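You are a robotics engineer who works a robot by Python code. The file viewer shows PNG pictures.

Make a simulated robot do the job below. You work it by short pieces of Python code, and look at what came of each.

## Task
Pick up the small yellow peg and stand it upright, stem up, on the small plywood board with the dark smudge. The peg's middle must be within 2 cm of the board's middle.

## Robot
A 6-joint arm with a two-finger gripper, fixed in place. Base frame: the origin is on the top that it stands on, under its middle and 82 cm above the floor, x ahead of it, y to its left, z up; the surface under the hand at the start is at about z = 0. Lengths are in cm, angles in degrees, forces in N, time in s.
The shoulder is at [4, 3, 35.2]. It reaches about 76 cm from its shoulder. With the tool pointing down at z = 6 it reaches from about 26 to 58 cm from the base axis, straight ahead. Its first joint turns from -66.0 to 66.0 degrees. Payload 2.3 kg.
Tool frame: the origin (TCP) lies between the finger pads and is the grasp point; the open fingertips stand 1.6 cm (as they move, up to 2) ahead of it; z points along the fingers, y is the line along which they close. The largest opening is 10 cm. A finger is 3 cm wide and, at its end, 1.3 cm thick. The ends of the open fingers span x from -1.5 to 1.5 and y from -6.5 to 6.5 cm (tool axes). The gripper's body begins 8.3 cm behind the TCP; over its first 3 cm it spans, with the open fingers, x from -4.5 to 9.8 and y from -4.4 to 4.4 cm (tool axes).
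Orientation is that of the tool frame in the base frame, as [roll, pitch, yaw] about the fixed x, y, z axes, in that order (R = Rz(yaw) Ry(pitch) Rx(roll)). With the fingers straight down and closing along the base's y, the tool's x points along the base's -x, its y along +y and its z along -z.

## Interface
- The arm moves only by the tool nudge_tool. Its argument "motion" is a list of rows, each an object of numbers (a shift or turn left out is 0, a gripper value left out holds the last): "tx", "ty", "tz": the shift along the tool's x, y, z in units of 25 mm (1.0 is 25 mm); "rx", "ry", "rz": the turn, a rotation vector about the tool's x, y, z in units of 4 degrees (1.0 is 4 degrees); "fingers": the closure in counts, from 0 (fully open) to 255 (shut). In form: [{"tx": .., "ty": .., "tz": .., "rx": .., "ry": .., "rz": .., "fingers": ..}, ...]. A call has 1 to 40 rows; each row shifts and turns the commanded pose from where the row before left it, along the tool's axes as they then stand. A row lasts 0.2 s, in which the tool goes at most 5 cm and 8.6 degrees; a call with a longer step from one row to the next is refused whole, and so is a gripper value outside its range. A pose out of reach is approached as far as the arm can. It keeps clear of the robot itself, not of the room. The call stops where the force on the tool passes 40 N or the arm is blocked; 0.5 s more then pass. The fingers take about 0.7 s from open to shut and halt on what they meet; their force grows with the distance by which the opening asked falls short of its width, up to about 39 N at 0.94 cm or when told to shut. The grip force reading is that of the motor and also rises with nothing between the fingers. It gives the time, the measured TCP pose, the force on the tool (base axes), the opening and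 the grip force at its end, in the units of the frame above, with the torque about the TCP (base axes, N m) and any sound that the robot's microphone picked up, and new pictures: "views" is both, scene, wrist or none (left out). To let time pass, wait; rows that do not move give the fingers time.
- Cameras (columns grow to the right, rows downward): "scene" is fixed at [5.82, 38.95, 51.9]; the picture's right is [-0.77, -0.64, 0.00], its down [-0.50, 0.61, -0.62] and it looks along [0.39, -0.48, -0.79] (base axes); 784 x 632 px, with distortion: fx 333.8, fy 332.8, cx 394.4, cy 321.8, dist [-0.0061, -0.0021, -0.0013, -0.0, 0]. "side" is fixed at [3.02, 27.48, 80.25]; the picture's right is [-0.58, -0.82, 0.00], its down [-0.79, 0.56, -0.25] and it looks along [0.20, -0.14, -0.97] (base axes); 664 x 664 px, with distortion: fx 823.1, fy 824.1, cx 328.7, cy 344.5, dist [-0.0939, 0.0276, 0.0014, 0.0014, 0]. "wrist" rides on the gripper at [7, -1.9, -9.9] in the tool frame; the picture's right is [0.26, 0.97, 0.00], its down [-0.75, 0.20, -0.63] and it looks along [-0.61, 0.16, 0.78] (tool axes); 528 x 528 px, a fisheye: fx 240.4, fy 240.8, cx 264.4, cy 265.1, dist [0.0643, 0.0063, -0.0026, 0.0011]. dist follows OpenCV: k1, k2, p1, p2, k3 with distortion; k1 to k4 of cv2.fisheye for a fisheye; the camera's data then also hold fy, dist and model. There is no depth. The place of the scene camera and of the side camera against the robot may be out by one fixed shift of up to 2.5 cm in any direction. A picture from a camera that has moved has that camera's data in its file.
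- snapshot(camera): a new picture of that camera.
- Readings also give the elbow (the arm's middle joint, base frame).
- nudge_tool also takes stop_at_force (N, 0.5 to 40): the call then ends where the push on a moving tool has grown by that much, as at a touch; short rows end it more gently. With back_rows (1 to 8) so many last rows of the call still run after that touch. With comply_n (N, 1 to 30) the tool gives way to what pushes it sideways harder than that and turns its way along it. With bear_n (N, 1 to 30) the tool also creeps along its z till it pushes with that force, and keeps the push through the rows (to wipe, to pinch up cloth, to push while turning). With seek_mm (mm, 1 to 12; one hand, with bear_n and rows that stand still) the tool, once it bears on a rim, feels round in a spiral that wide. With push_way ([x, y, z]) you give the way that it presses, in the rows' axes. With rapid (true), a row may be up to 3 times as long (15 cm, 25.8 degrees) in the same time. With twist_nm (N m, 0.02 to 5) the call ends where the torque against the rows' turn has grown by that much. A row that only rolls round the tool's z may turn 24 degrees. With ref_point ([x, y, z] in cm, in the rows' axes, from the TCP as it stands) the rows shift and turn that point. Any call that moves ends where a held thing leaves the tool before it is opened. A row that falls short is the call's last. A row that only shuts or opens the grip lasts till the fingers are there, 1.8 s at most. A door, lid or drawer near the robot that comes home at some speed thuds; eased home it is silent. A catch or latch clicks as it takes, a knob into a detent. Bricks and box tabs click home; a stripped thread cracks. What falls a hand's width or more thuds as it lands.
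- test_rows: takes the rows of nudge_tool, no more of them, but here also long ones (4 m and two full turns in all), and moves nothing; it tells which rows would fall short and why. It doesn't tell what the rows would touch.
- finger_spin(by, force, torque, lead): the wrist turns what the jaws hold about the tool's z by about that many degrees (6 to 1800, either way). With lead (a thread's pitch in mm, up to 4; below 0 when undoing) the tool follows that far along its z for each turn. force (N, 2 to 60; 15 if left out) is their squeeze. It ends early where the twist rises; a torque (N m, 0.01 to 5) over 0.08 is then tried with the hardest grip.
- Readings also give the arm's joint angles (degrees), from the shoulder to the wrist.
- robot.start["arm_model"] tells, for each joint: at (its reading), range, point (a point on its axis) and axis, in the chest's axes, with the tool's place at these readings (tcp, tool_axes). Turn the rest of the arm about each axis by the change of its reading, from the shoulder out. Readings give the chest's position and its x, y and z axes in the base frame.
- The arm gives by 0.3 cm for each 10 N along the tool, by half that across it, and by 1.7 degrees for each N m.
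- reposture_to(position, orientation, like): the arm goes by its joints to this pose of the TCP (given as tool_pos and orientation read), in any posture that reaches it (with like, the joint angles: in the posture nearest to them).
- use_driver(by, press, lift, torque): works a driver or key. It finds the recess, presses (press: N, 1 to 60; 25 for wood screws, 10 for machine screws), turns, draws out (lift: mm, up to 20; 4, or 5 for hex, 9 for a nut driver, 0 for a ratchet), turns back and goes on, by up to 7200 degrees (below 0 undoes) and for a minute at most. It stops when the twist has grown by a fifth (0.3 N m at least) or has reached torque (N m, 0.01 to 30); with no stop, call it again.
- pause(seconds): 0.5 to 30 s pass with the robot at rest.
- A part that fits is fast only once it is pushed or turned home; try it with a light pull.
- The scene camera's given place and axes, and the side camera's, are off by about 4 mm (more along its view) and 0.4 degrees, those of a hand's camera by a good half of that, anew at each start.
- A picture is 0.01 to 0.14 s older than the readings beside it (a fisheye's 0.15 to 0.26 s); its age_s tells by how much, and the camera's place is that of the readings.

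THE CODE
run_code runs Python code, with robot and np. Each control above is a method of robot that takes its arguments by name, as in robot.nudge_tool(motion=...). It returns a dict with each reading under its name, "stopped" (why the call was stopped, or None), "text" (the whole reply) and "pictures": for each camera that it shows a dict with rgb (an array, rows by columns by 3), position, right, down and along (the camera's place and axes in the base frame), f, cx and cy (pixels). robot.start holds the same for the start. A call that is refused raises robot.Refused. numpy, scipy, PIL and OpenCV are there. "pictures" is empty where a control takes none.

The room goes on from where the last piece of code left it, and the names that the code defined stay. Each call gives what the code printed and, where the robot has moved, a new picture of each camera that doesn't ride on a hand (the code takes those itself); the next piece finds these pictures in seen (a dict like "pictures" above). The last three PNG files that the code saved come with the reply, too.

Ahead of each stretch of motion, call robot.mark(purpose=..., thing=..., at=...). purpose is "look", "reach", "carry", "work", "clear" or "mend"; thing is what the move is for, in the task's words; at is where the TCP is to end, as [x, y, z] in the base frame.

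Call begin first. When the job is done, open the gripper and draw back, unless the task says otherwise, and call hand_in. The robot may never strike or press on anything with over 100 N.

Request:
begin()

```text
The code runs in /workdir/runs/start0.
time: 0.0
tool_pos: [33.99, 25.85, 29.19]
orientation: [180.0, 0.0, -179.9]
force: [-0.8, 0.1, -0.8]
wrist_torque: [-0.01, 0.01, 0.01]
finger_gap: 10.0
grasp_force: 0.0
joint angles: [-37.3, 26.2, 0.0, 94.7, 0.1, 59.1, 37.2]
elbow: [16.12, 12.25, 60.45]
chest position: [0.03, 0.05, 35.26]
chest axes: [[1.0, 0.0, 0.0], [0.0, 1.0, 0.0], [0.0, 0.0, 1.0]]
at 0 s; pictures: scene, side
```

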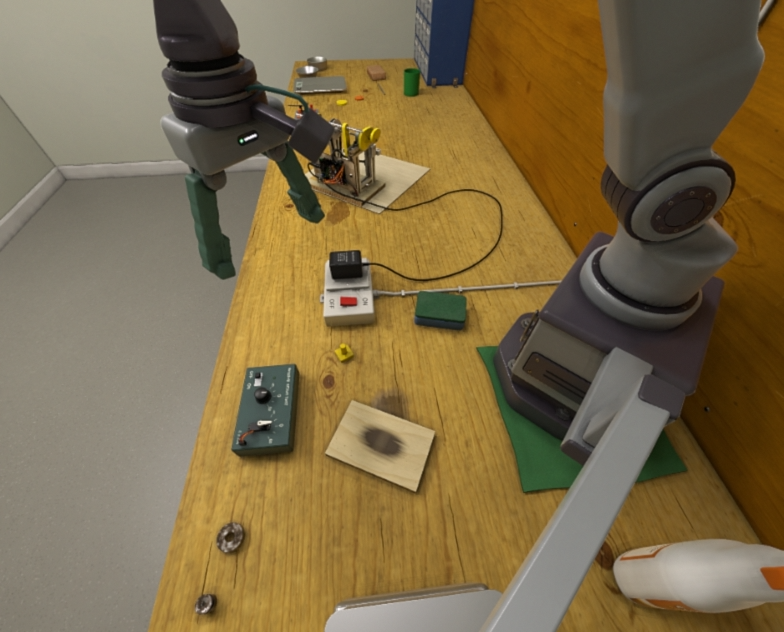

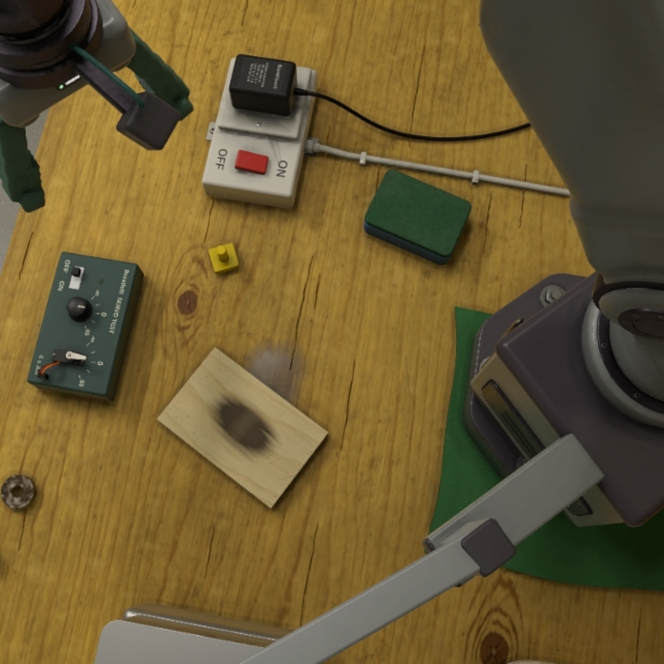

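```python
import cv2, json
from PIL import Image
print({k:v for k,v in robot.start.items() if k not in('pictures',)})
S=robot.start['pictures']
for k,v in S.items():
    print(k,{a:b for a,b in v.items() if a!='rgb'})
w=robot.snapshot(camera='wrist')
print(w.keys())
W0=w['pictures']['wrist']
print({a:b for a,b in W0.items() if a!='rgb'})
Image.fromarray(W0['rgb']).resize((1056,1056),Image.BICUBIC).save('w0.png')
def crop(p,c,r,s,name):
    im=Image.fromarray(p['rgb']).crop((c[0]-r,c[1]-r,c[0]+r,c[1]+r)).resize((2*r*s,2*r*s),Image.BICUBIC); im.save(name)
crop(S['side'],(224,258),30,14,'a.png')
crop(S['scene'],(344,353),25,16,'b.png')
```

```text
{'stopped': None, 'text': 'time: 0.0\ntool_pos: [33.99, 25.85, 29.19]\norientation: [180.0, 0.0, -179.9]\nforce: [-0.8, 0.1, -0.8]\nwrist_torque: [-0.01, 0.01, 0.01]\nfinger_gap: 10.0\ngrasp_force: 0.0\njoint angles: [-37.3, 26.2, 0.0, 94.7, 0.1, 59.1, 37.2]\nelbow: [16.12, 12.25, 60.45]\nchest position: [0.03, 0.05, 35.26]\nchest axes: [[1.0, 0.0, 0.0], [0.0, 1.0, 0.0], [0.0, 0.0, 1.0]]', 'time': 0.0, 'tool_pos': [33.99, 25.85, 29.19], 'orientation': [180.0, 0.0, -179.9], 'force': [-0.8, 0.1, -0.8], 'wrist_torque': [-0.01, 0.01, 0.01], 'finger_gap': 10.0, 'grasp_force': 0.0, 'joint angles': [-37.3, 26.2, 0.0, 94.7, 0.1, 59.1, 37.2], 'elbow': [16.12, 12.25, 60.45], 'chest position': [0.03, 0.05, 35.26], 'chest axes': [[1.0, 0.0, 0.0], [0.0, 1.0, 0.0], [0.0, 0.0, 1.0]], 'arm_model': {'at': [-37.31, 26.16, 0.0, 94.65, 0.11, 59.14, 37.2], 'range': [[-64.0, 64.0], [-84.0, 118.0], [0.0, 0.0], [2.0, 147.0], [-164.0, 164.0], [-115.0, 115.0], [-172.0, 172.0]], 'point': [[0.0, 0.0, -11.2], [3.98, 3.03, 0.0], [7.1, 5.41, 8.0], [16.25, 12.38, 25.51], [22.63, 17.24, 23.77], [33.91, 25.84, 15.3], [33.91, 25.85, 9.0]], 'axis': [[0.0, 0.0, -1.0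], [-0.6061, 0.7954, 0.0], [0.0, 0.0, 0.0], [-0.6061, 0.7954, 0.0], [0.6832, 0.5205, -0.5122], [-0.6052, 0.796, 0.0017], [-0.0003, 0.0019, -1.0]], 'slides': [False, False, False, False, False, False, False], 'tcp': [33.91, 25.88, -6.0], 'tool_axes': [[-1.0, -0.0009, 0.0003], [-0.0009, 1.0, 0.0019], [-0.0003, 0.0019, -1.0]]}}
scene {'position': array([ 5.82, 38.95, 51.9 ]), 'right': array([-0.7708, -0.6371,  0.    ]), 'down': array([-0.5011,  0.6063, -0.6175]), 'along': array([ 0.3934, -0.476 , -0.7866]), 'f': 333.8, 'cx': 394.4, 'cy': 321.8, 'fy': 332.8, 'dist': array([-0.0061, -0.0021, -0.0013, -0.    ,  0.    ]), 'model': 'radial', 'age_s': 0.03}
wrist {'position': array([26.77, 23.93, 39.19]), 'right': array([-0.2593,  0.9657,  0.0017]), 'down': array([0.7501, 0.2003, 0.6303]), 'along': array([ 0.6084,  0.1648, -0.7763]), 'f': 240.4, 'cx': 264.4, 'cy': 265.1, 'fy': 240.8, 'dist': array([ 0.0643,  0.0063, -0.0026,  0.0011]), 'model': 'fisheye', 'age_s': 0.248}
side {'position': array([ 3.02, 27.48, 80.25]), 'right': array([-0.5774, -0.8164,  0.    ]), 'down': array([-0.7915,  0.5598, -0.2452]), 'along': array([ 0.2002, -0.1416, -0.9695]), 'f': 823.1, 'cx': 328.7, 'cy': 344.5, 'fy': 824.1, 'dist': array([-0.0939,  0.0276,  0.0014,  0.0014,  0.    ]), 'model': 'radial', 'age_s': 0.083}
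dict_keys(['stopped', 'text', 'taken', 'pictures'])
{'position': array([26.77, 23.93, 39.19]), 'right': array([-0.2593,  0.9657,  0.0017]), 'down': array([0.7501, 0.2003, 0.6303]), 'along': array([ 0.6084,  0.1648, -0.7763]), 'f': 240.4, 'cx': 264.4, 'cy': 265.1, 'fy': 240.8, 'dist': array([ 0.0643,  0.0063, -0.0026,  0.0011]), 'model': 'fisheye', 'age_s': 0.248}
at 0 s; pictures: w0.png, a.png, b.png
```

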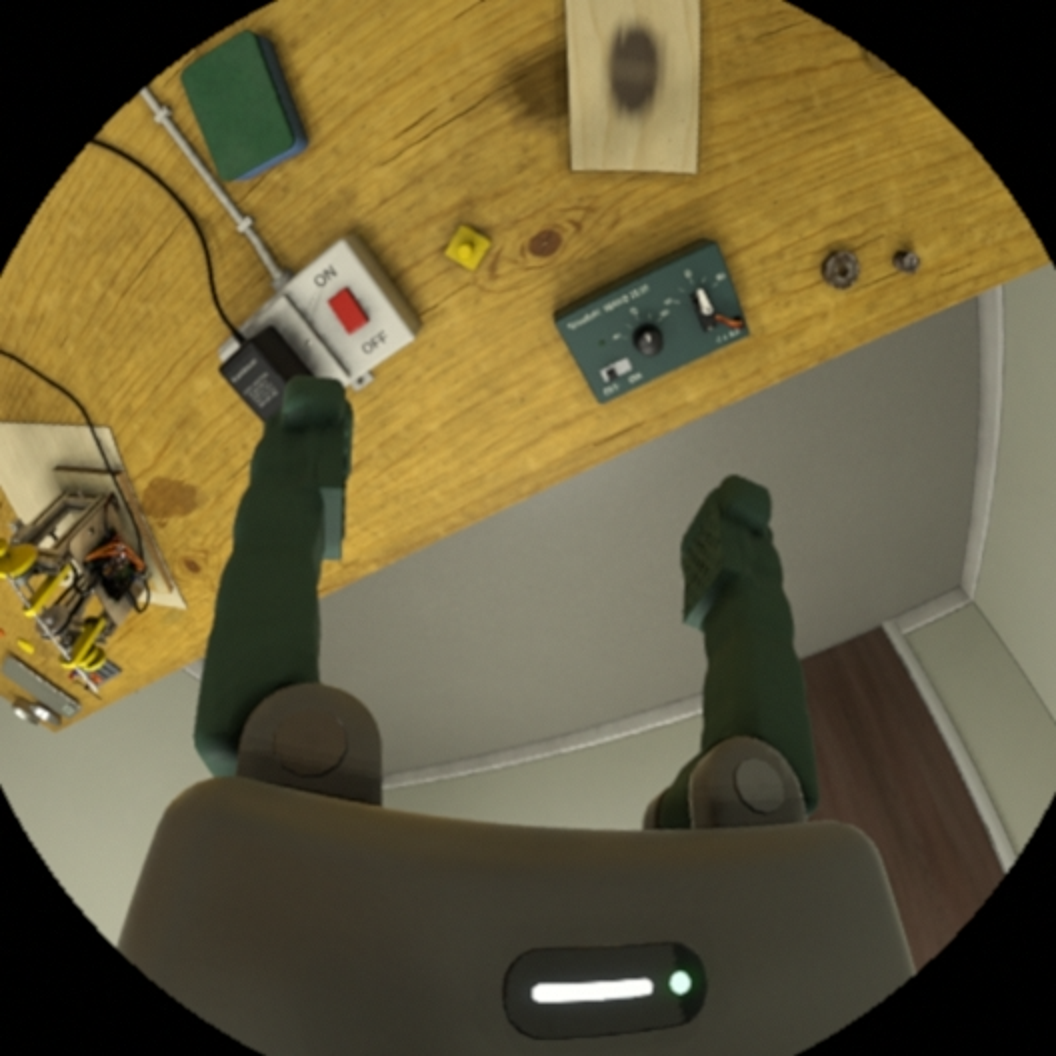

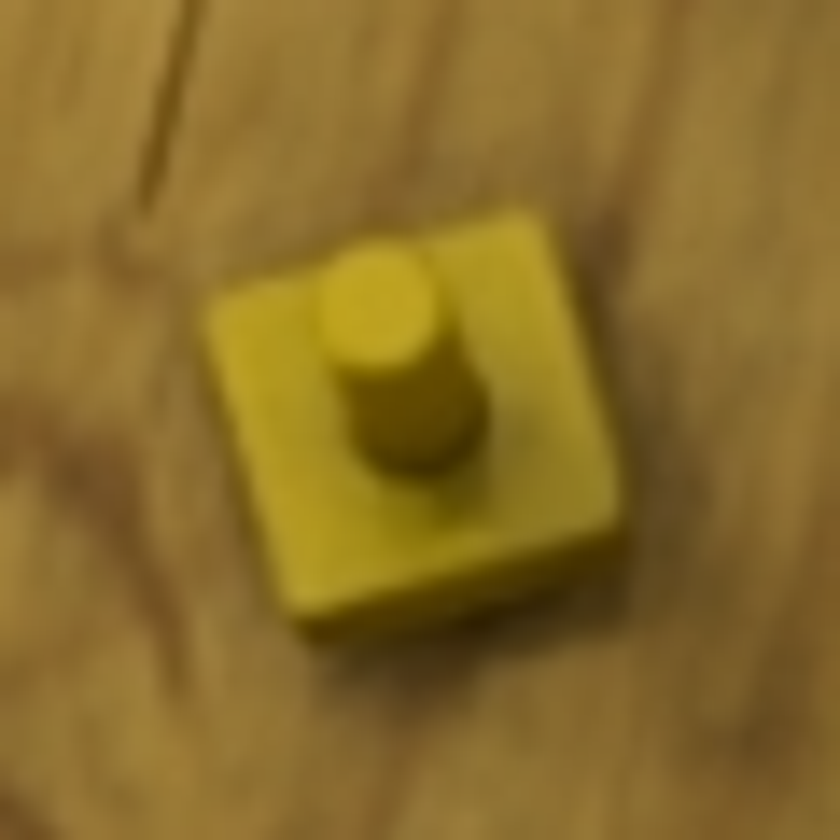

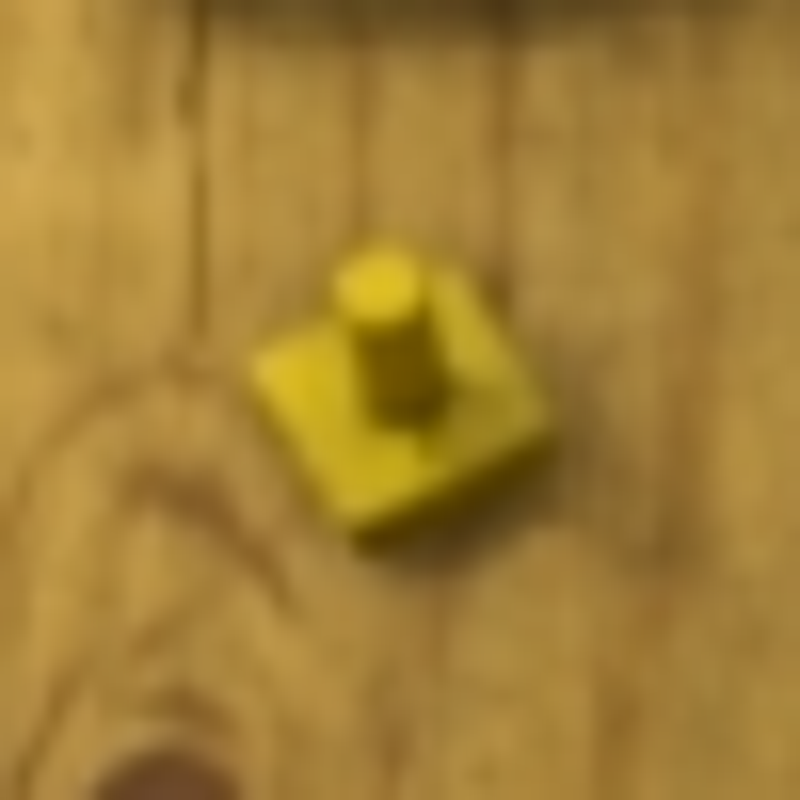

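```python
def ray(p,uv):
    K=np.array([[p['f'],0,p['cx']],[0,p['fy'],p['cy']],[0,0,1.]])
    pt=np.array(uv,float).reshape(1,1,2)
    if p['model']=='fisheye': n=cv2.fisheye.undistortPoints(pt,K,np.array(p['dist']))[0,0]
    else: n=cv2.undistortPoints(pt,K,np.array(p['dist']))[0,0]
    d=n[0]*p['right']+n[1]*p['down']+p['along']
    return np.array(p['position'],float),d/np.linalg.norm(d)
def onz(p,uv,z):
    o,d=ray(p,uv); return o+d*(z-o[2])/d[2]
def proj(p,X):
    K=np.array([[p['f'],0,p['cx']],[0,p['fy'],p['cy']],[0,0,1.]])
    X=np.atleast_2d(X)-p['position']; c=np.stack([X@p['right'],X@p['down'],X@p['along']],1).reshape(-1,1,3)
    if p['model']=='fisheye': return cv2.fisheye.projectPoints(c,np.zeros(3),np.zeros(3),K,np.array(p['dist']))[0][:,0]
    return cv2.projectPoints(c,np.zeros(3),np.zeros(3),K,np.array(p['dist']))[0][:,0]
def tri(rs):
    A=0;b=0
    for o,d in rs:
        M=np.eye(3)-np.outer(d,d);A=A+M;b=b+M@o
    X=np.linalg.solve(A,b)
    return X,[round(float(np.linalg.norm(np.cross(X-o,d))),2) for o,d in rs]
np.set_printoptions(precision=2,suppress=True)
crop(W0,(234,124),20,20,'a.png')
crop(S['side'],(243,428),100,5,'b.png')
crop(S['scene'],(381,445),62,8,'c.png')
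```

```text
at 0 s; pictures: a.png, b.png, c.png
```

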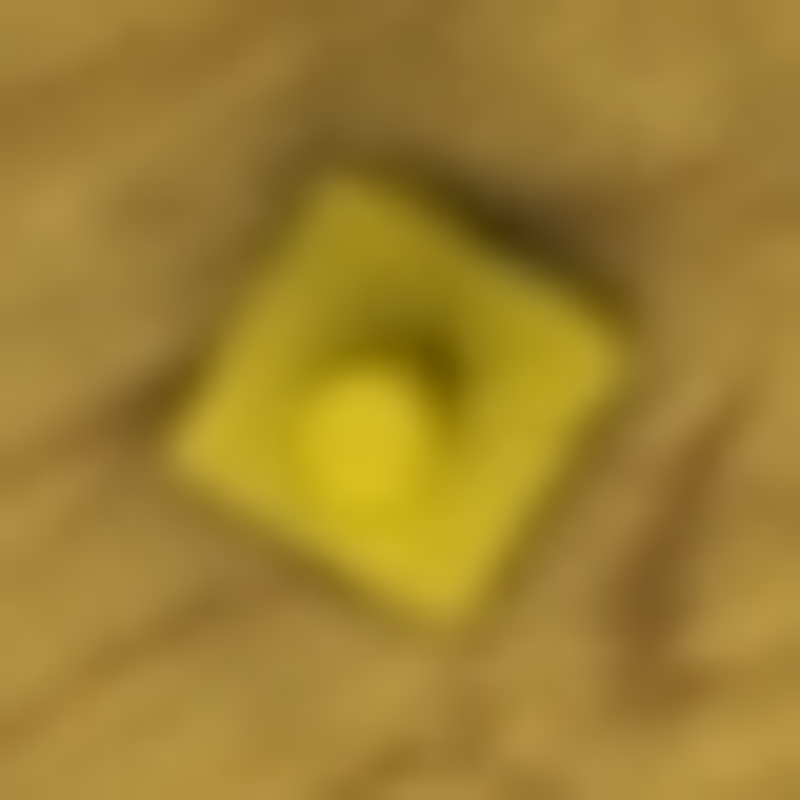

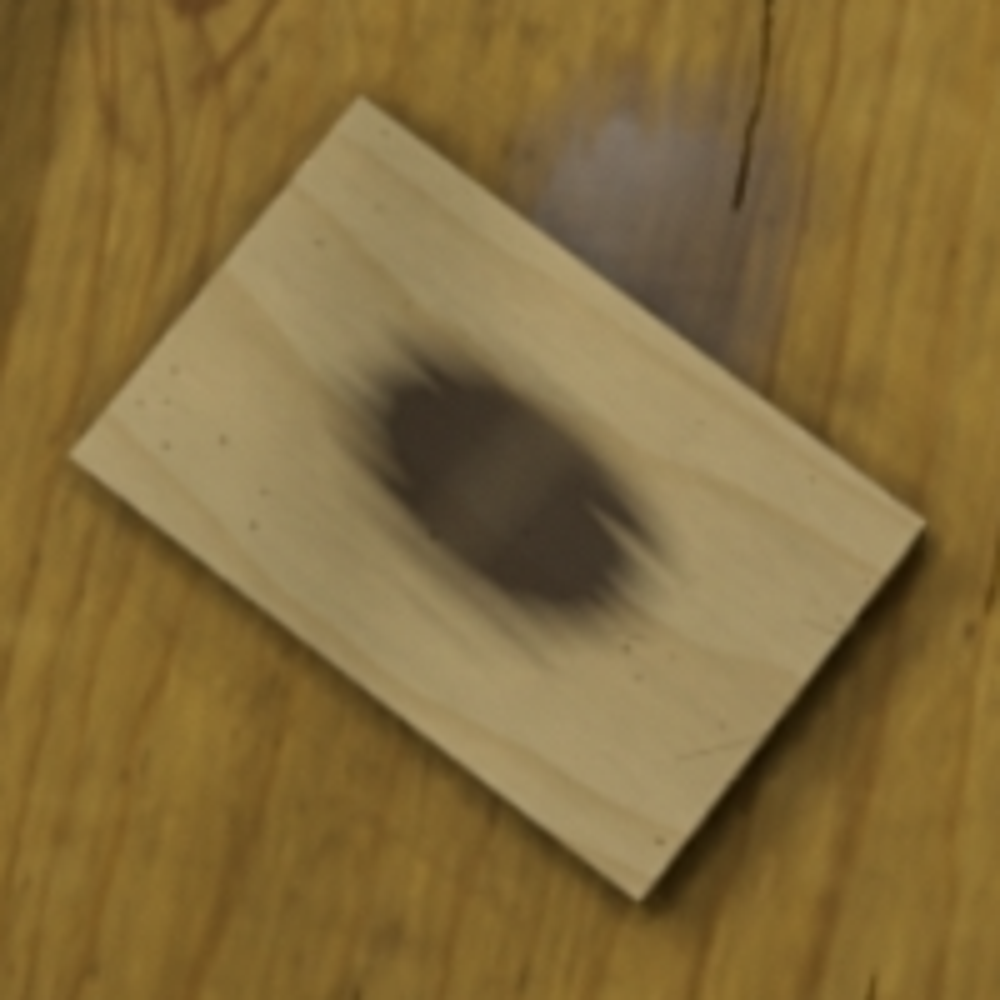

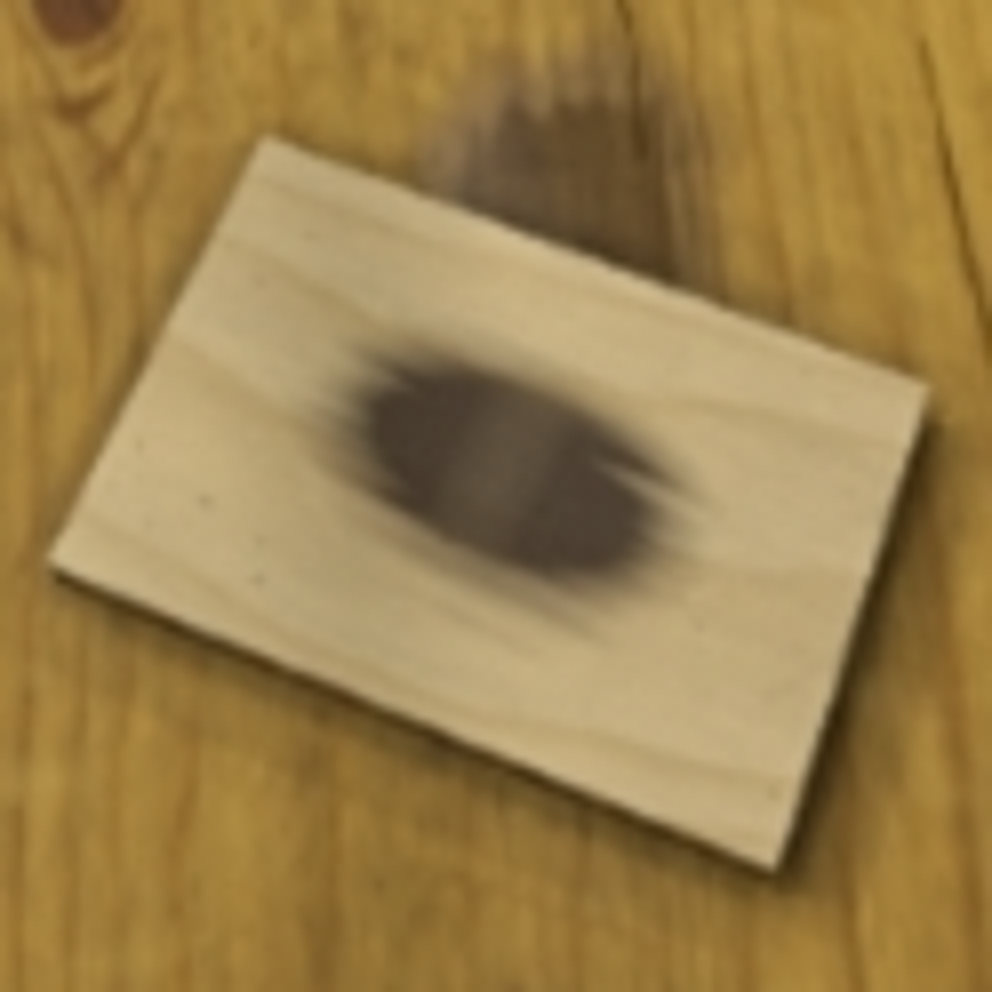

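```python
def un(c,r,s,pts): return [(c[0]-r+x/s-.5,c[1]-r+y/s-.5) for x,y in pts]
# peg foot top corners A(left),B(top),C(right),D(bottom) as in side; stem top
ps=un((224,258),30,14,[(203,303),(535,205),(628,515),(297,617),(379,305)])
pc=un((344,353),25,16,[(248,367),(455,262),(558,425),(350,533),(380,289)])
pw=un((234,124),20,20,[(455,645),(160,462),(338,165),(643,345),(365,440)])
for i in range(5):
    print(i,tri([ray(S['side'],ps[i]),ray(S['scene'],pc[i])]), tri([ray(S['side'],ps[i]),ray(W0,pw[i])]),tri([ray(S['scene'],pc[i]),ray(W0,pw[i])]))
    z=.8 if i<4 else 2.8
    print('   ',onz(S['side'],ps[i],z),onz(S['scene'],pc[i],z),onz(W0,pw[i],z))
bs=un((243,428),100,5,[(68,457),(361,95),(927,522),(638,902)])
bc=un((381,445),62,8,[(47,560),(268,135),(931,387),(776,871)])
bw=[(696/2-.5,173/2-.5),(572/2-.5,169/2-.5)]
for i in range(4):
    print(tri([ray(S['side'],bs[i]),ray(S['scene'],bc[i])]),onz(S['side'],bs[i],.6),onz(S['scene'],bc[i],.6), onz(W0,bw[i],.6) if i<2 else '')
print('knot',onz(S['side'],(188,301),0),onz(S['scene'],(328.5,381),0),onz(W0,(272,121),0))
print('smudge',onz(S['side'],(244,425),.6),onz(S['scene'],(382,441),.6),onz(W0,(317,34),.6))
```

```text
0 (array([34.73, 20.43,  1.83]), [0.3, 0.3]) (array([32.39, 21.29,  7.11]), [0.53, 0.53]) (array([32.81, 21.81,  5.49]), [0.12, 0.12])
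    [34.87 20.18  0.8 ] [35.62 20.18  0.8 ] [33.57 21.4   0.8 ]
1 (array([33.87, 18.04,  2.01]), [0.27, 0.27]) (array([31.85, 19.05,  6.39]), [0.59, 0.59]) (array([31.96, 19.63,  5.75]), [0.09, 0.09])
    [34.09 17.76  0.8 ] [34.83 17.64  0.8 ] [32.68 18.91  0.8 ]
2 (array([31.6 , 18.77,  1.74]), [0.28, 0.28]) (array([29.72, 19.74,  6.18]), [0.59, 0.59]) (array([29.82, 20.35,  5.6 ]), [0.08, 0.08])
    [31.67 18.54  0.8 ] [32.35 18.5   0.8 ] [30.2  19.76  0.8 ]
3 (array([32.4 , 21.17,  1.64]), [0.31, 0.31]) (array([30.26, 21.99,  6.85]), [0.54, 0.54]) (array([30.56, 22.56,  5.51]), [0.12, 0.12])
    [32.42 20.95  0.8 ] [33.15 21.    0.8 ] [31.   22.26  0.8 ]
4 (array([33.14, 19.6 ,  3.94]), [0.29, 0.29]) (array([31.06, 20.53,  8.61]), [0.58, 0.58]) (array([31.28, 21.09,  7.56]), [0.09, 0.09])
    [33.32 19.34  2.8 ] [34.08 19.26  2.8 ] [31.9  20.58  2.8 ]
(array([22.77, 33.93,  2.63]), [0.19, 0.19]) [23.11 34.01  0.6 ] [23.66 33.81  0.6 ] [21.51 35.11  0.6 ]
(array([25.55, 25.4 ,  2.38]), [0.19, 0.19]) [25.88 25.27  0.6 ] [26.46 24.98  0.6 ] [24.27 26.43  0.6 ]
(array([12.41, 21.1 ,  2.07]), [0.22, 0.22]) [12.36 20.97  0.6 ] [12.83 20.58  0.6 ] 
(array([ 9.63, 29.64,  2.12]), [0.17, 0.17]) [ 9.59 29.68  0.6 ] [ 9.93 29.35  0.6 ] 
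knot [31.65 24.86  0.  ] [32.24 24.94  0.  ] [30.12 26.09  0.  ]
smudge [17.64 27.27  0.6 ] [18.14 27.01  0.6 ] [15.95 28.53  0.6 ]
at 0 s; pictures: none, as the robot has not moved
```

```python
off=np.array([-1.45,1.25,-1.2])
def T(a,b):
    X,e=tri([ray(S['side'],a),ray(S['scene'],b)]); return X+off,e
print('strut corner',T((572,434),(616,347)),T((603,476),(654,366)))
print('white',T((128,610),(338,602)), T((100,628),(327,620)))
print('cap',T((492,519),(647,374)),T((516,550),(686,392)),T((461,541),(638,398)))
print('switch box',T((203,183),(323,316)),T((294,198),(374,313)))
print('tester',T((139,264),(297,365)),T((110,397),(292,445)))
for z in (10,20,30,40,50):
    print(z,onz(S['side'],(243,660),z)+off, onz(S['side'],(430,550),z)+off,onz(S['scene'],(482,630),z)+off,onz(S['scene'],(560,500),z)+off)
from scipy.spatial.transform import Rotation as Ro
def Rm(o): return Ro.from_euler('xyz',o,degrees=True).as_matrix()
def mkrows(p0,R0,wps):
    rows=[];p=np.array(p0,float);R=R0
    for q,Rq,f in wps:
        t=R.T@(np.array(q)-p)/2.5; r=Ro.from_matrix(R.T@Rq).as_rotvec(degrees=True)/4
        row=dict(tx=float(t[0]),ty=float(t[1]),tz=float(t[2]),rx=float(r[0]),ry=float(r[1]),rz=float(r[2]))
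        if f is not None: row['fingers']=int(round(f))
        rows.append(row);p=np.array(q,float);R=Rq
    return rows
p0=np.array(robot.start['tool_pos']);R0=Rm(robot.start['orientation'])
for yaw in (180,200):
  Rd=Rm([180,0,180]);Re=Rm([180,0,yaw])
  print(robot.test_rows(motion=mkrows(p0,R0,[([31.9,20.6,10],Rd,None),([31.9,20.6,3],Rd,None),([31.9,20.6,7],Rd,None),([16,28.6,7],Re,None),([16,28.6,3.6],Re,None),([16,28.6,14],Re,None)]))['text'])
Image.fromarray(S['scene']['rgb']).crop((300,300,784,632)).resize((1452,996),Image.BICUBIC).save('a.png')
Image.fromarray(S['side']['rgb']).crop((80,380,664,664)).resize((1460,710),Image.BICUBIC).save('b.png')
```

```text
strut corner (array([-1.55,  9.82, 20.98]), [0.28, 0.28]) (array([-5.21,  9.96, 21.19]), [0.21, 0.21])
white (array([ 7.31, 44.83,  9.67]), [0.15, 0.15]) (array([ 6.59, 45.  , 18.88]), [0.07, 0.07])
cap (array([-2.28, 19.73, 29.71]), [0.2, 0.2]) (array([-4.58, 19.73, 29.94]), [0.11, 0.11]) (array([-2.29, 21.99, 29.59]), [0.14, 0.14])
switch box (array([38.62, 18.57,  3.25]), [0.45, 0.45]) (array([32.16, 11.86,  2.77]), [0.45, 0.45])
tester (array([35.31, 28.25,  1.98]), [0.17, 0.17]) (array([25.21, 37.54,  2.8 ]), [0.12, 0.12])
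10 [-1.45 39.41  8.8 ] [-3.18 21.77  8.8 ] [-4.24 37.84  8.8 ] [-5.4  22.72  8.8 ]
20 [-1.02 37.89 18.8 ] [-2.51 22.76 18.8 ] [-2.18 38.4  18.8 ] [-3.07 26.89 18.8 ]
30 [-0.59 36.37 28.8 ] [-1.83 23.75 28.8 ] [-0.13 38.97 28.8 ] [-0.74 31.06 28.8 ]
40 [-0.16 34.85 38.8 ] [-1.15 24.74 38.8 ] [ 1.93 39.53 38.8 ] [ 1.59 35.24 38.8 ]
50 [ 0.27 33.33 48.8 ] [-0.48 25.73 48.8 ] [ 3.98 40.09 48.8 ] [ 3.93 39.41 48.8 ]
every row is in reach
every row is in reach
at 0 s; pictures: scene, side, a.png, b.png
```

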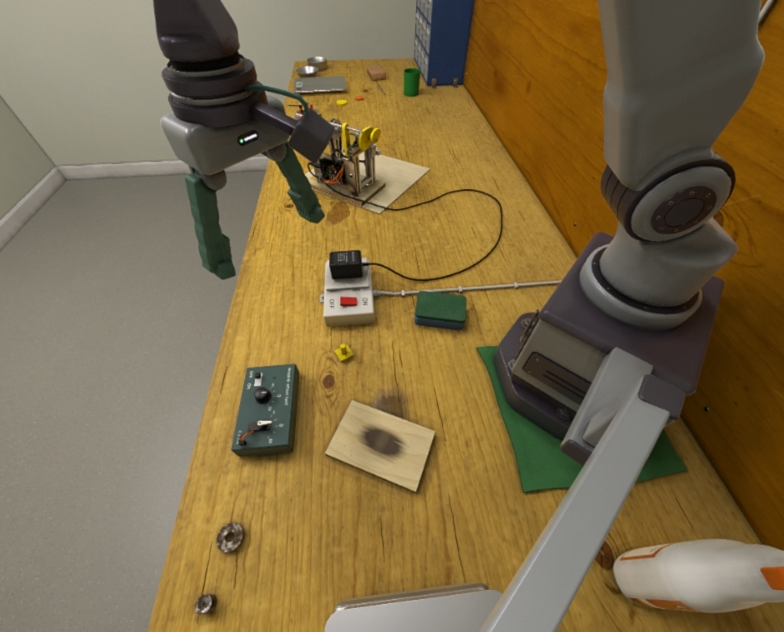

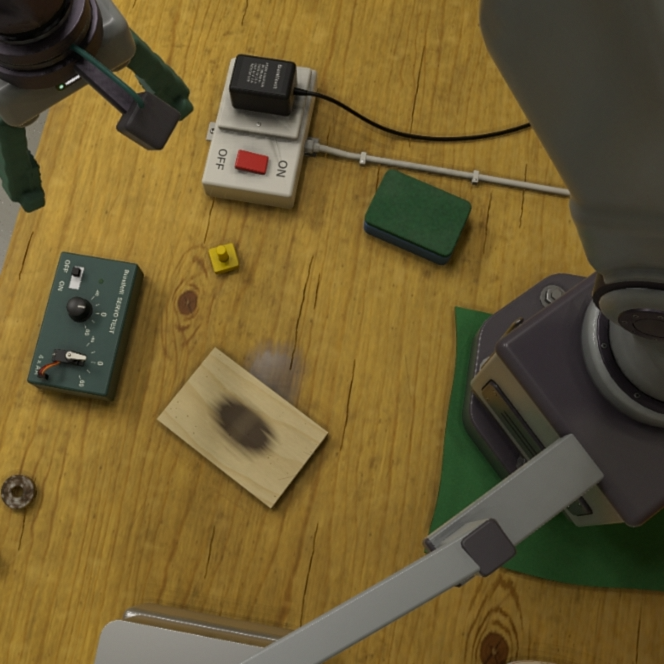

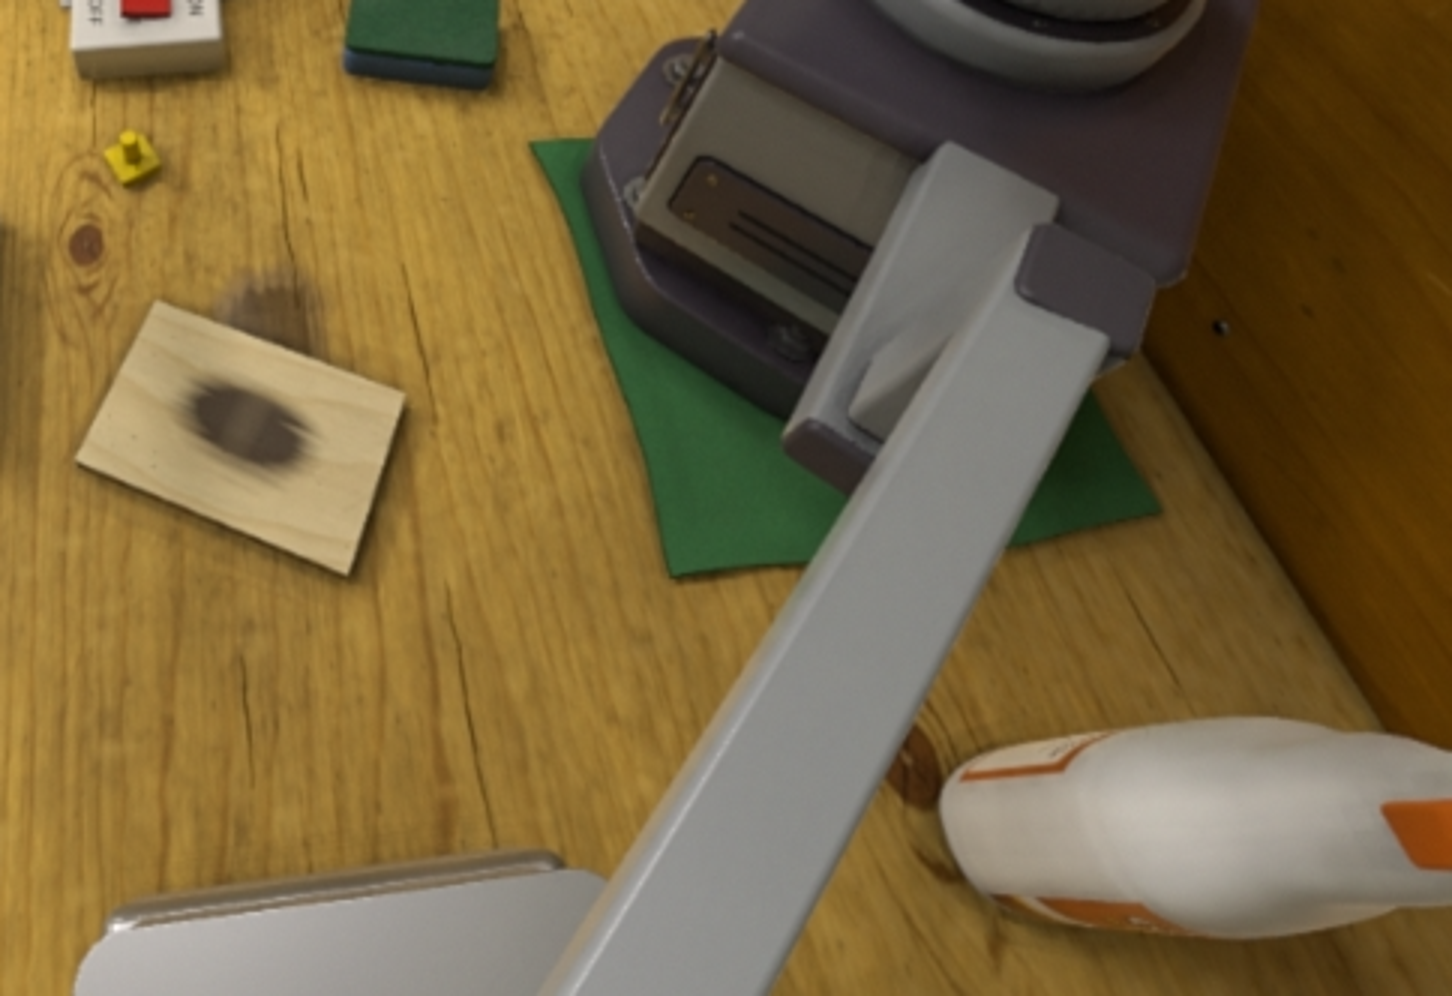

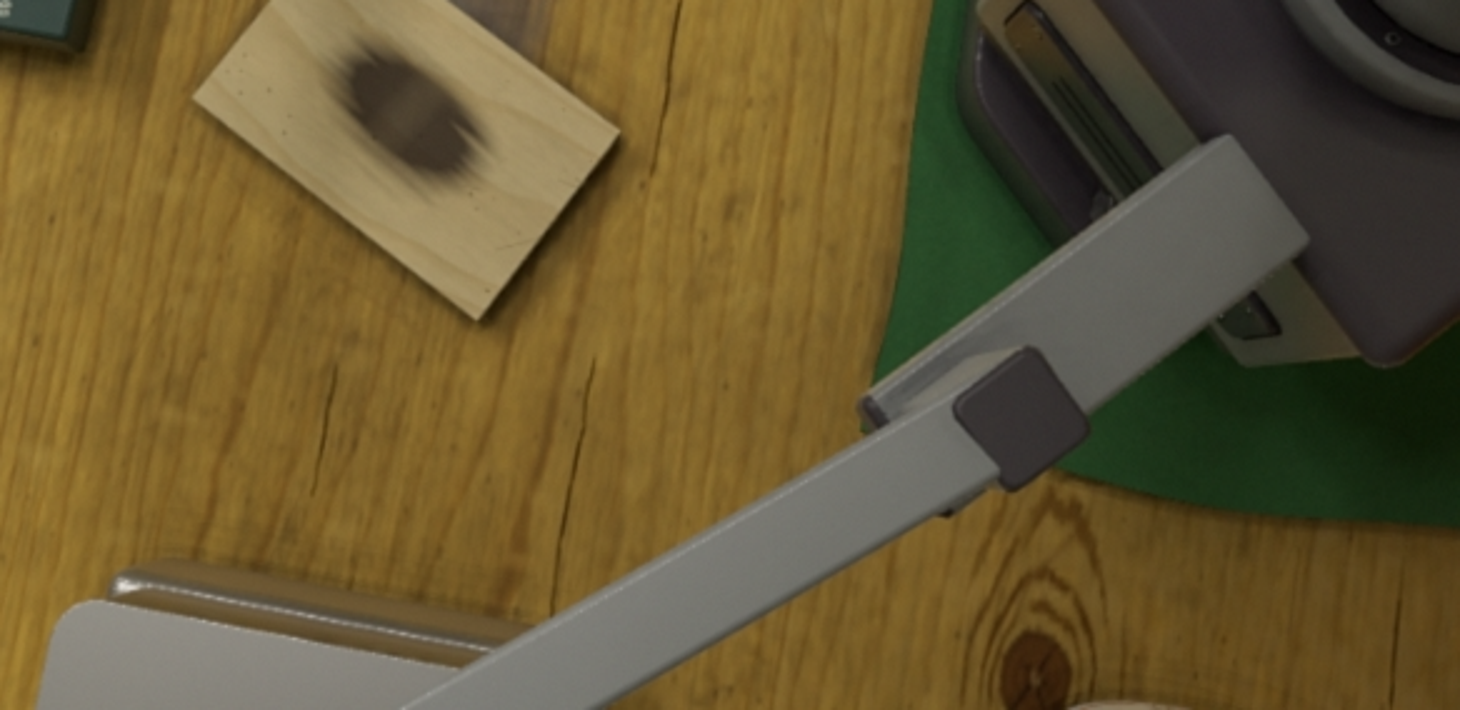

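```python
Rd=Rm([180,0,180])
def ease(n):
    t=np.arange(1,n+1)/n; return t*t*(3-2*t)
cur=p0.copy()
goal=np.array([31.9,20.6,8.5])
wps=[]
from scipy.spatial.transform import Slerp
sl=Slerp([0,1],Ro.from_matrix([R0,Rd]))
for s in ease(9):
    sx=1-(1-s)**1.6
    q=p0+(goal-p0)*np.array([sx,sx,s])
    wps.append((q,sl(s).as_matrix(),160*min(1,s*1.3)))
robot.mark(purpose='reach',thing='small yellow peg',at=[31.9,20.6,8.5])
r=robot.nudge_tool(motion=mkrows(p0,R0,wps))
print(r['text']);cur=goal.copy()
W1=robot.snapshot(camera='wrist')['pictures']['wrist']
print({a:b for a,b in W1.items() if a!='rgb'})
Image.fromarray(W1['rgb']).resize((1056,1056),Image.BICUBIC).save('w1.png')
c=proj(W1,[31.9,20.6,1.8])[0];print(c);c1=(int(c[0]),int(c[1]))
crop(W1,c1,40,12,'a.png')
```

```text
time: 2.5
tool_pos: [31.85, 20.73, 8.5]
orientation: [179.8, -0.4, -179.9]
force: [0.2, 0.0, 0.4]
wrist_torque: [0.0, 0.01, -0.02]
finger_gap: 3.72
grasp_force: 0.0
joint angles: [-32.8, 49.3, 0.0, 115.7, 1.0, 15.2, 31.8]
elbow: [24.81, 15.92, 52.49]
joints allow a turn about the tool's z of: [140.0, -200.0]
chest position: [0.03, 0.05, 35.26]
chest axes: [[1.0, 0.0, 0.0], [0.0, 1.0, 0.0], [0.0, 0.0, 1.0]]
{'position': array([24.91, 18.66, 18.5 ]), 'right': array([-0.26,  0.97,  0.  ]), 'down': array([0.75, 0.2 , 0.63]), 'along': array([ 0.6 ,  0.16, -0.78]), 'f': 240.4, 'cx': 264.4, 'cy': 265.1, 'fy': 240.8, 'dist': array([ 0.06,  0.01, -0.  ,  0.  ]), 'model': 'fisheye', 'age_s': 0.241}
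[264.91 200.63]
at 2 s; pictures: scene, side, w1.png, a.png
```

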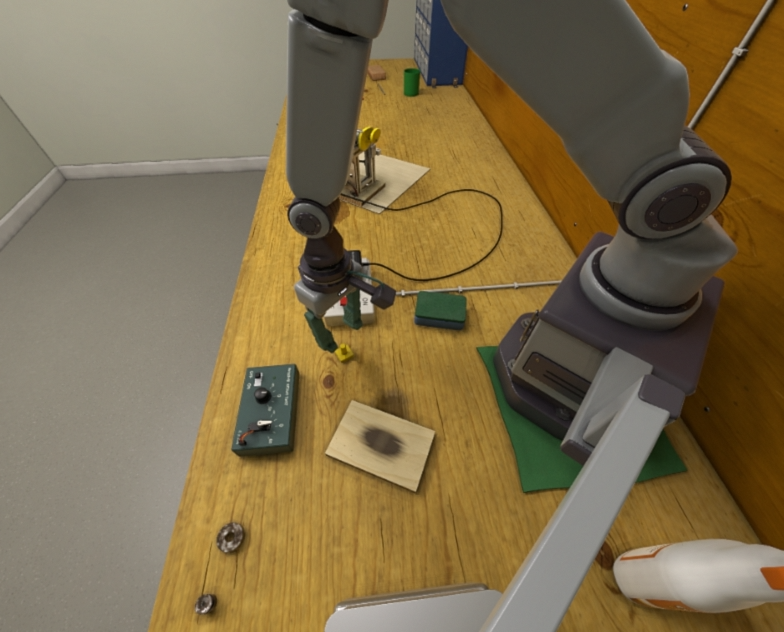

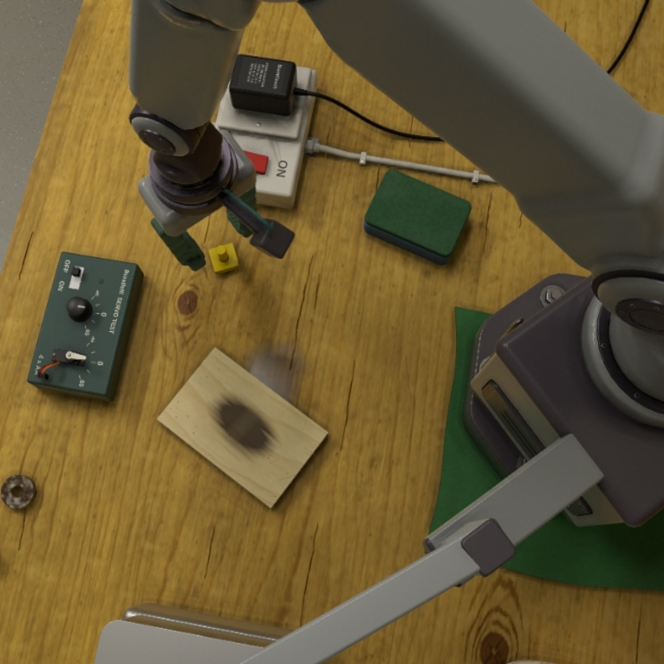

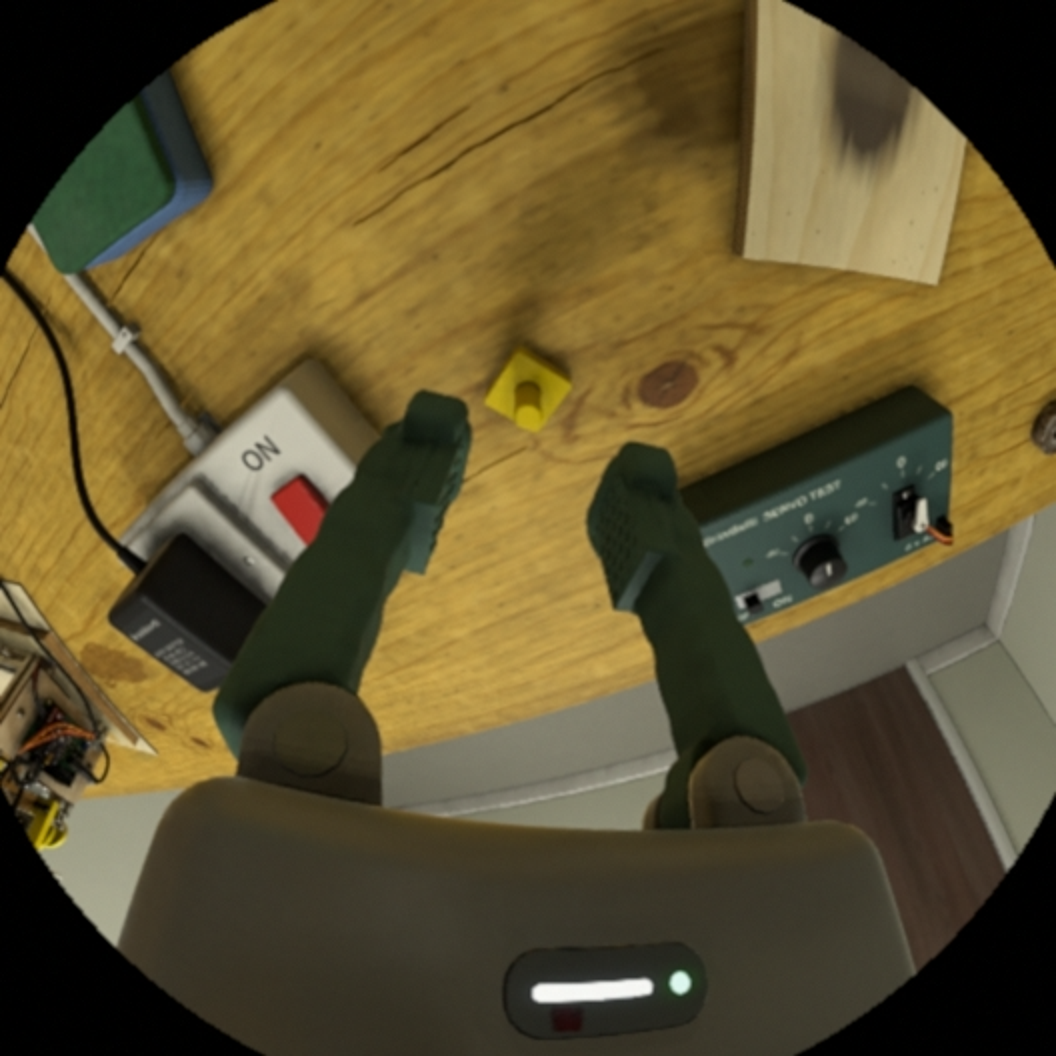

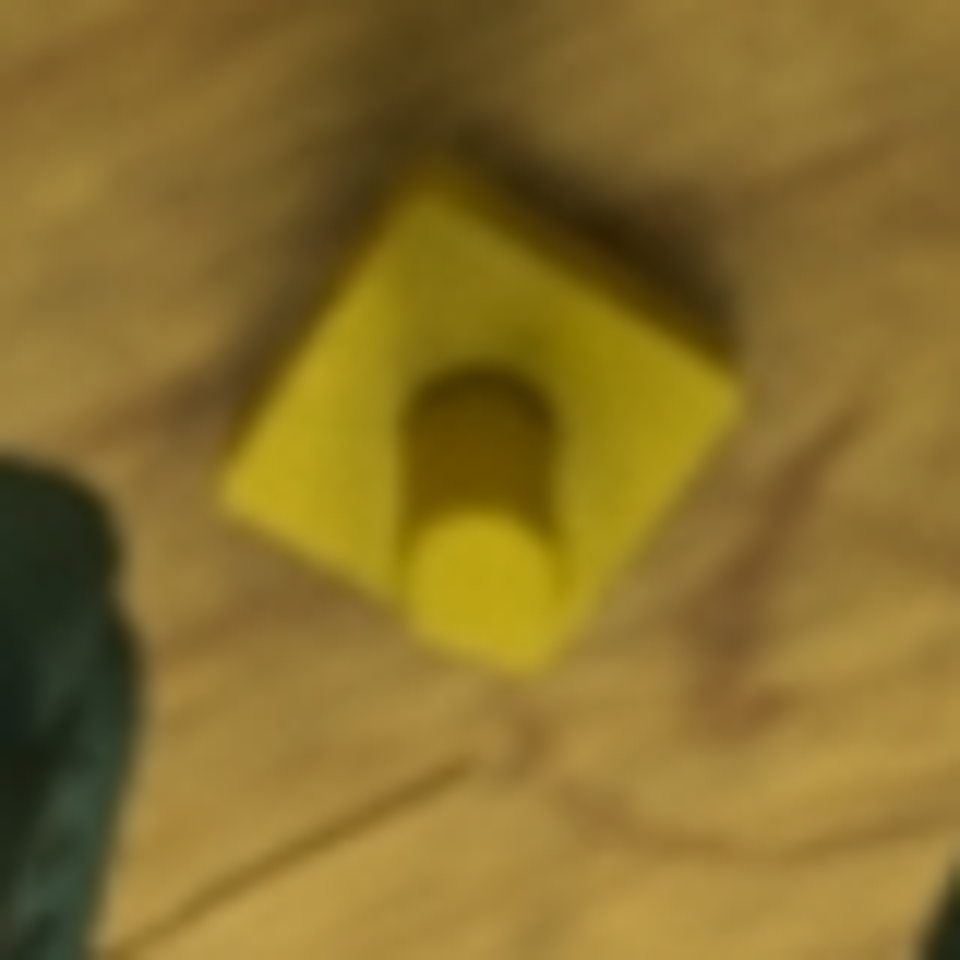

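```python
pw1=un(c1,40,12,[(535,683),(216,497),(424,190),(750,400),(481,585)])
for i in range(5):
    print(i,tri([ray(W0,pw[i]),ray(W1,pw1[i])]), onz(W1,pw1[i],.8 if i<4 else 2.8))
print('knot',tri([ray(W0,(272,121)),ray(W1,(668/2-.5,384/2-.5))]),onz(W1,(668/2-.5,384/2-.5),0))
bw1=[(939/2-.5,285/2-.5),(744/2-.5,258/2-.5)]
for i in range(2): print(tri([ray(W0,bw[i]),ray(W1,bw1[i])]),onz(W1,bw1[i],.6))
# joint fit: peg model + shift of each fixed camera
from scipy.optimize import least_squares
def model(x):
    cx,cy,th,a,h,H=x[:6]
    P=[[cx+a/np.sqrt(2)*np.cos(th-k*np.pi/2),cy+a/np.sqrt(2)*np.sin(th-k*np.pi/2),h] for k in range(4)]+[[cx,cy,H]]
    bx,by,bt,L,Wd,hb=x[6:12]
    u=np.array([np.cos(bt),np.sin(bt)]);v=np.array([-u[1],u[0]])
    B=[[*(np.array([bx,by])+u*L/2*i+v*Wd/2*j),hb] for i,j in[(1,1),(1,-1),(-1,-1),(-1,1)]]
    return np.array(P),np.array(B),np.array([x[12:15]])
def res(x):
    P,B,Kn=model(x);o1=x[15:18];o2=x[18:21]
    e=[proj(W0,P)-pw,proj(W1,P)-pw1,proj(S['side'],P-o1)-ps,proj(S['scene'],P-o2)-pc,
       proj(W0,B[:2])-bw,proj(W1,B[:2])-bw1,proj(S['side'],B-o1)-bs,proj(S['scene'],B-o2)-bc,
       proj(W0,Kn)-(272,121),proj(W1,Kn)-(333.5,191.5),proj(S['side'],Kn-o1)-(188,301),proj(S['scene'],Kn-o2)-(328.5,381)]
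    return np.concatenate([a.ravel() for a in e]+[[x[14]*3]])
f=least_squares(res,[31.9,20.6,.45,2.5,.8,2.8,16,28.6,.3,14,9,.6,30,26,0,*off,*off])
print(f.x,np.std(f.fun))
```

```text
0 (array([33.59, 21.37,  0.79]), [0.04, 0.04]) [33.61 21.34  0.8 ]
1 (array([32.63, 18.94,  1.18]), [0.02, 0.02]) [32.81 18.93  0.8 ]
2 (array([30.2 , 19.76,  1.38]), [0.08, 0.08]) [30.43 19.74  0.8 ]
3 (array([31.07, 22.18,  1.01]), [0.13, 0.13]) [31.24 22.13  0.8 ]
4 (array([31.89, 20.56,  3.13]), [0.06, 0.06]) [32.08 20.55  2.8 ]
knot (array([30.19, 26.05,  0.04]), [0.08, 0.08]) [30.27 26.02 -0.  ]
(array([21.66, 34.92,  1.27]), [0.06, 0.06]) [21.59 35.55  0.6 ]
(array([24.41, 26.38,  1.19]), [0.1, 0.1]) [24.49 26.63  0.6 ]
[31.94 20.53  0.47  2.53  0.92  3.04 16.45 28.5   0.31 13.93  8.98  1.3
 30.26 26.    0.09 -1.    1.05 -0.8  -1.42  0.86 -0.96] 0.44862425432607916
at 2 s; pictures: none, as the robot has not moved
```

```python
goal=np.array([32.0,20.48,3.3])
wps=[(cur+(goal-cur)*s,Rd,160+25*s) for s in ease(5)]
wps+=[(goal,Rd,185),(goal,Rd,245)]
robot.mark(purpose='reach',thing='small yellow peg',at=goal.tolist())
r=robot.nudge_tool(motion=mkrows(cur,Rd,wps))
print(r['text']);cur=goal.copy()
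W2=robot.snapshot(camera='wrist')['pictures']['wrist']
Image.fromarray(W2['rgb']).resize((1056,1056),Image.BICUBIC).save('w2.png')
crop(W2,(264,245),60,8,'a.png')
crop(robot.snapshot(camera='scene')['pictures']['scene'],(344,345),40,12,'b.png')
```

```text
time: 4.3
tool_pos: [31.81, 20.56, 3.07]
orientation: [179.7, -0.1, -179.9]
force: [-0.6, -0.4, 0.2]
mean force: [-0.2, 0.07, -0.03]
wrist_torque: [0.01, 0.04, 0.0]
finger_gap: 0.99
grasp_force: 19.9
joint angles: [-32.6, 59.1, 0.0, 112.7, 2.2, 8.1, 30.3]
elbow: [26.71, 17.28, 48.1]
joints allow a turn about the tool's z of: [140.0, -200.0]
chest position: [0.03, 0.05, 35.26]
chest axes: [[1.0, 0.0, 0.0], [0.0, 1.0, 0.0], [0.0, 0.0, 1.0]]
at 4 s; pictures: scene, side, w2.png, a.png, b.png
```

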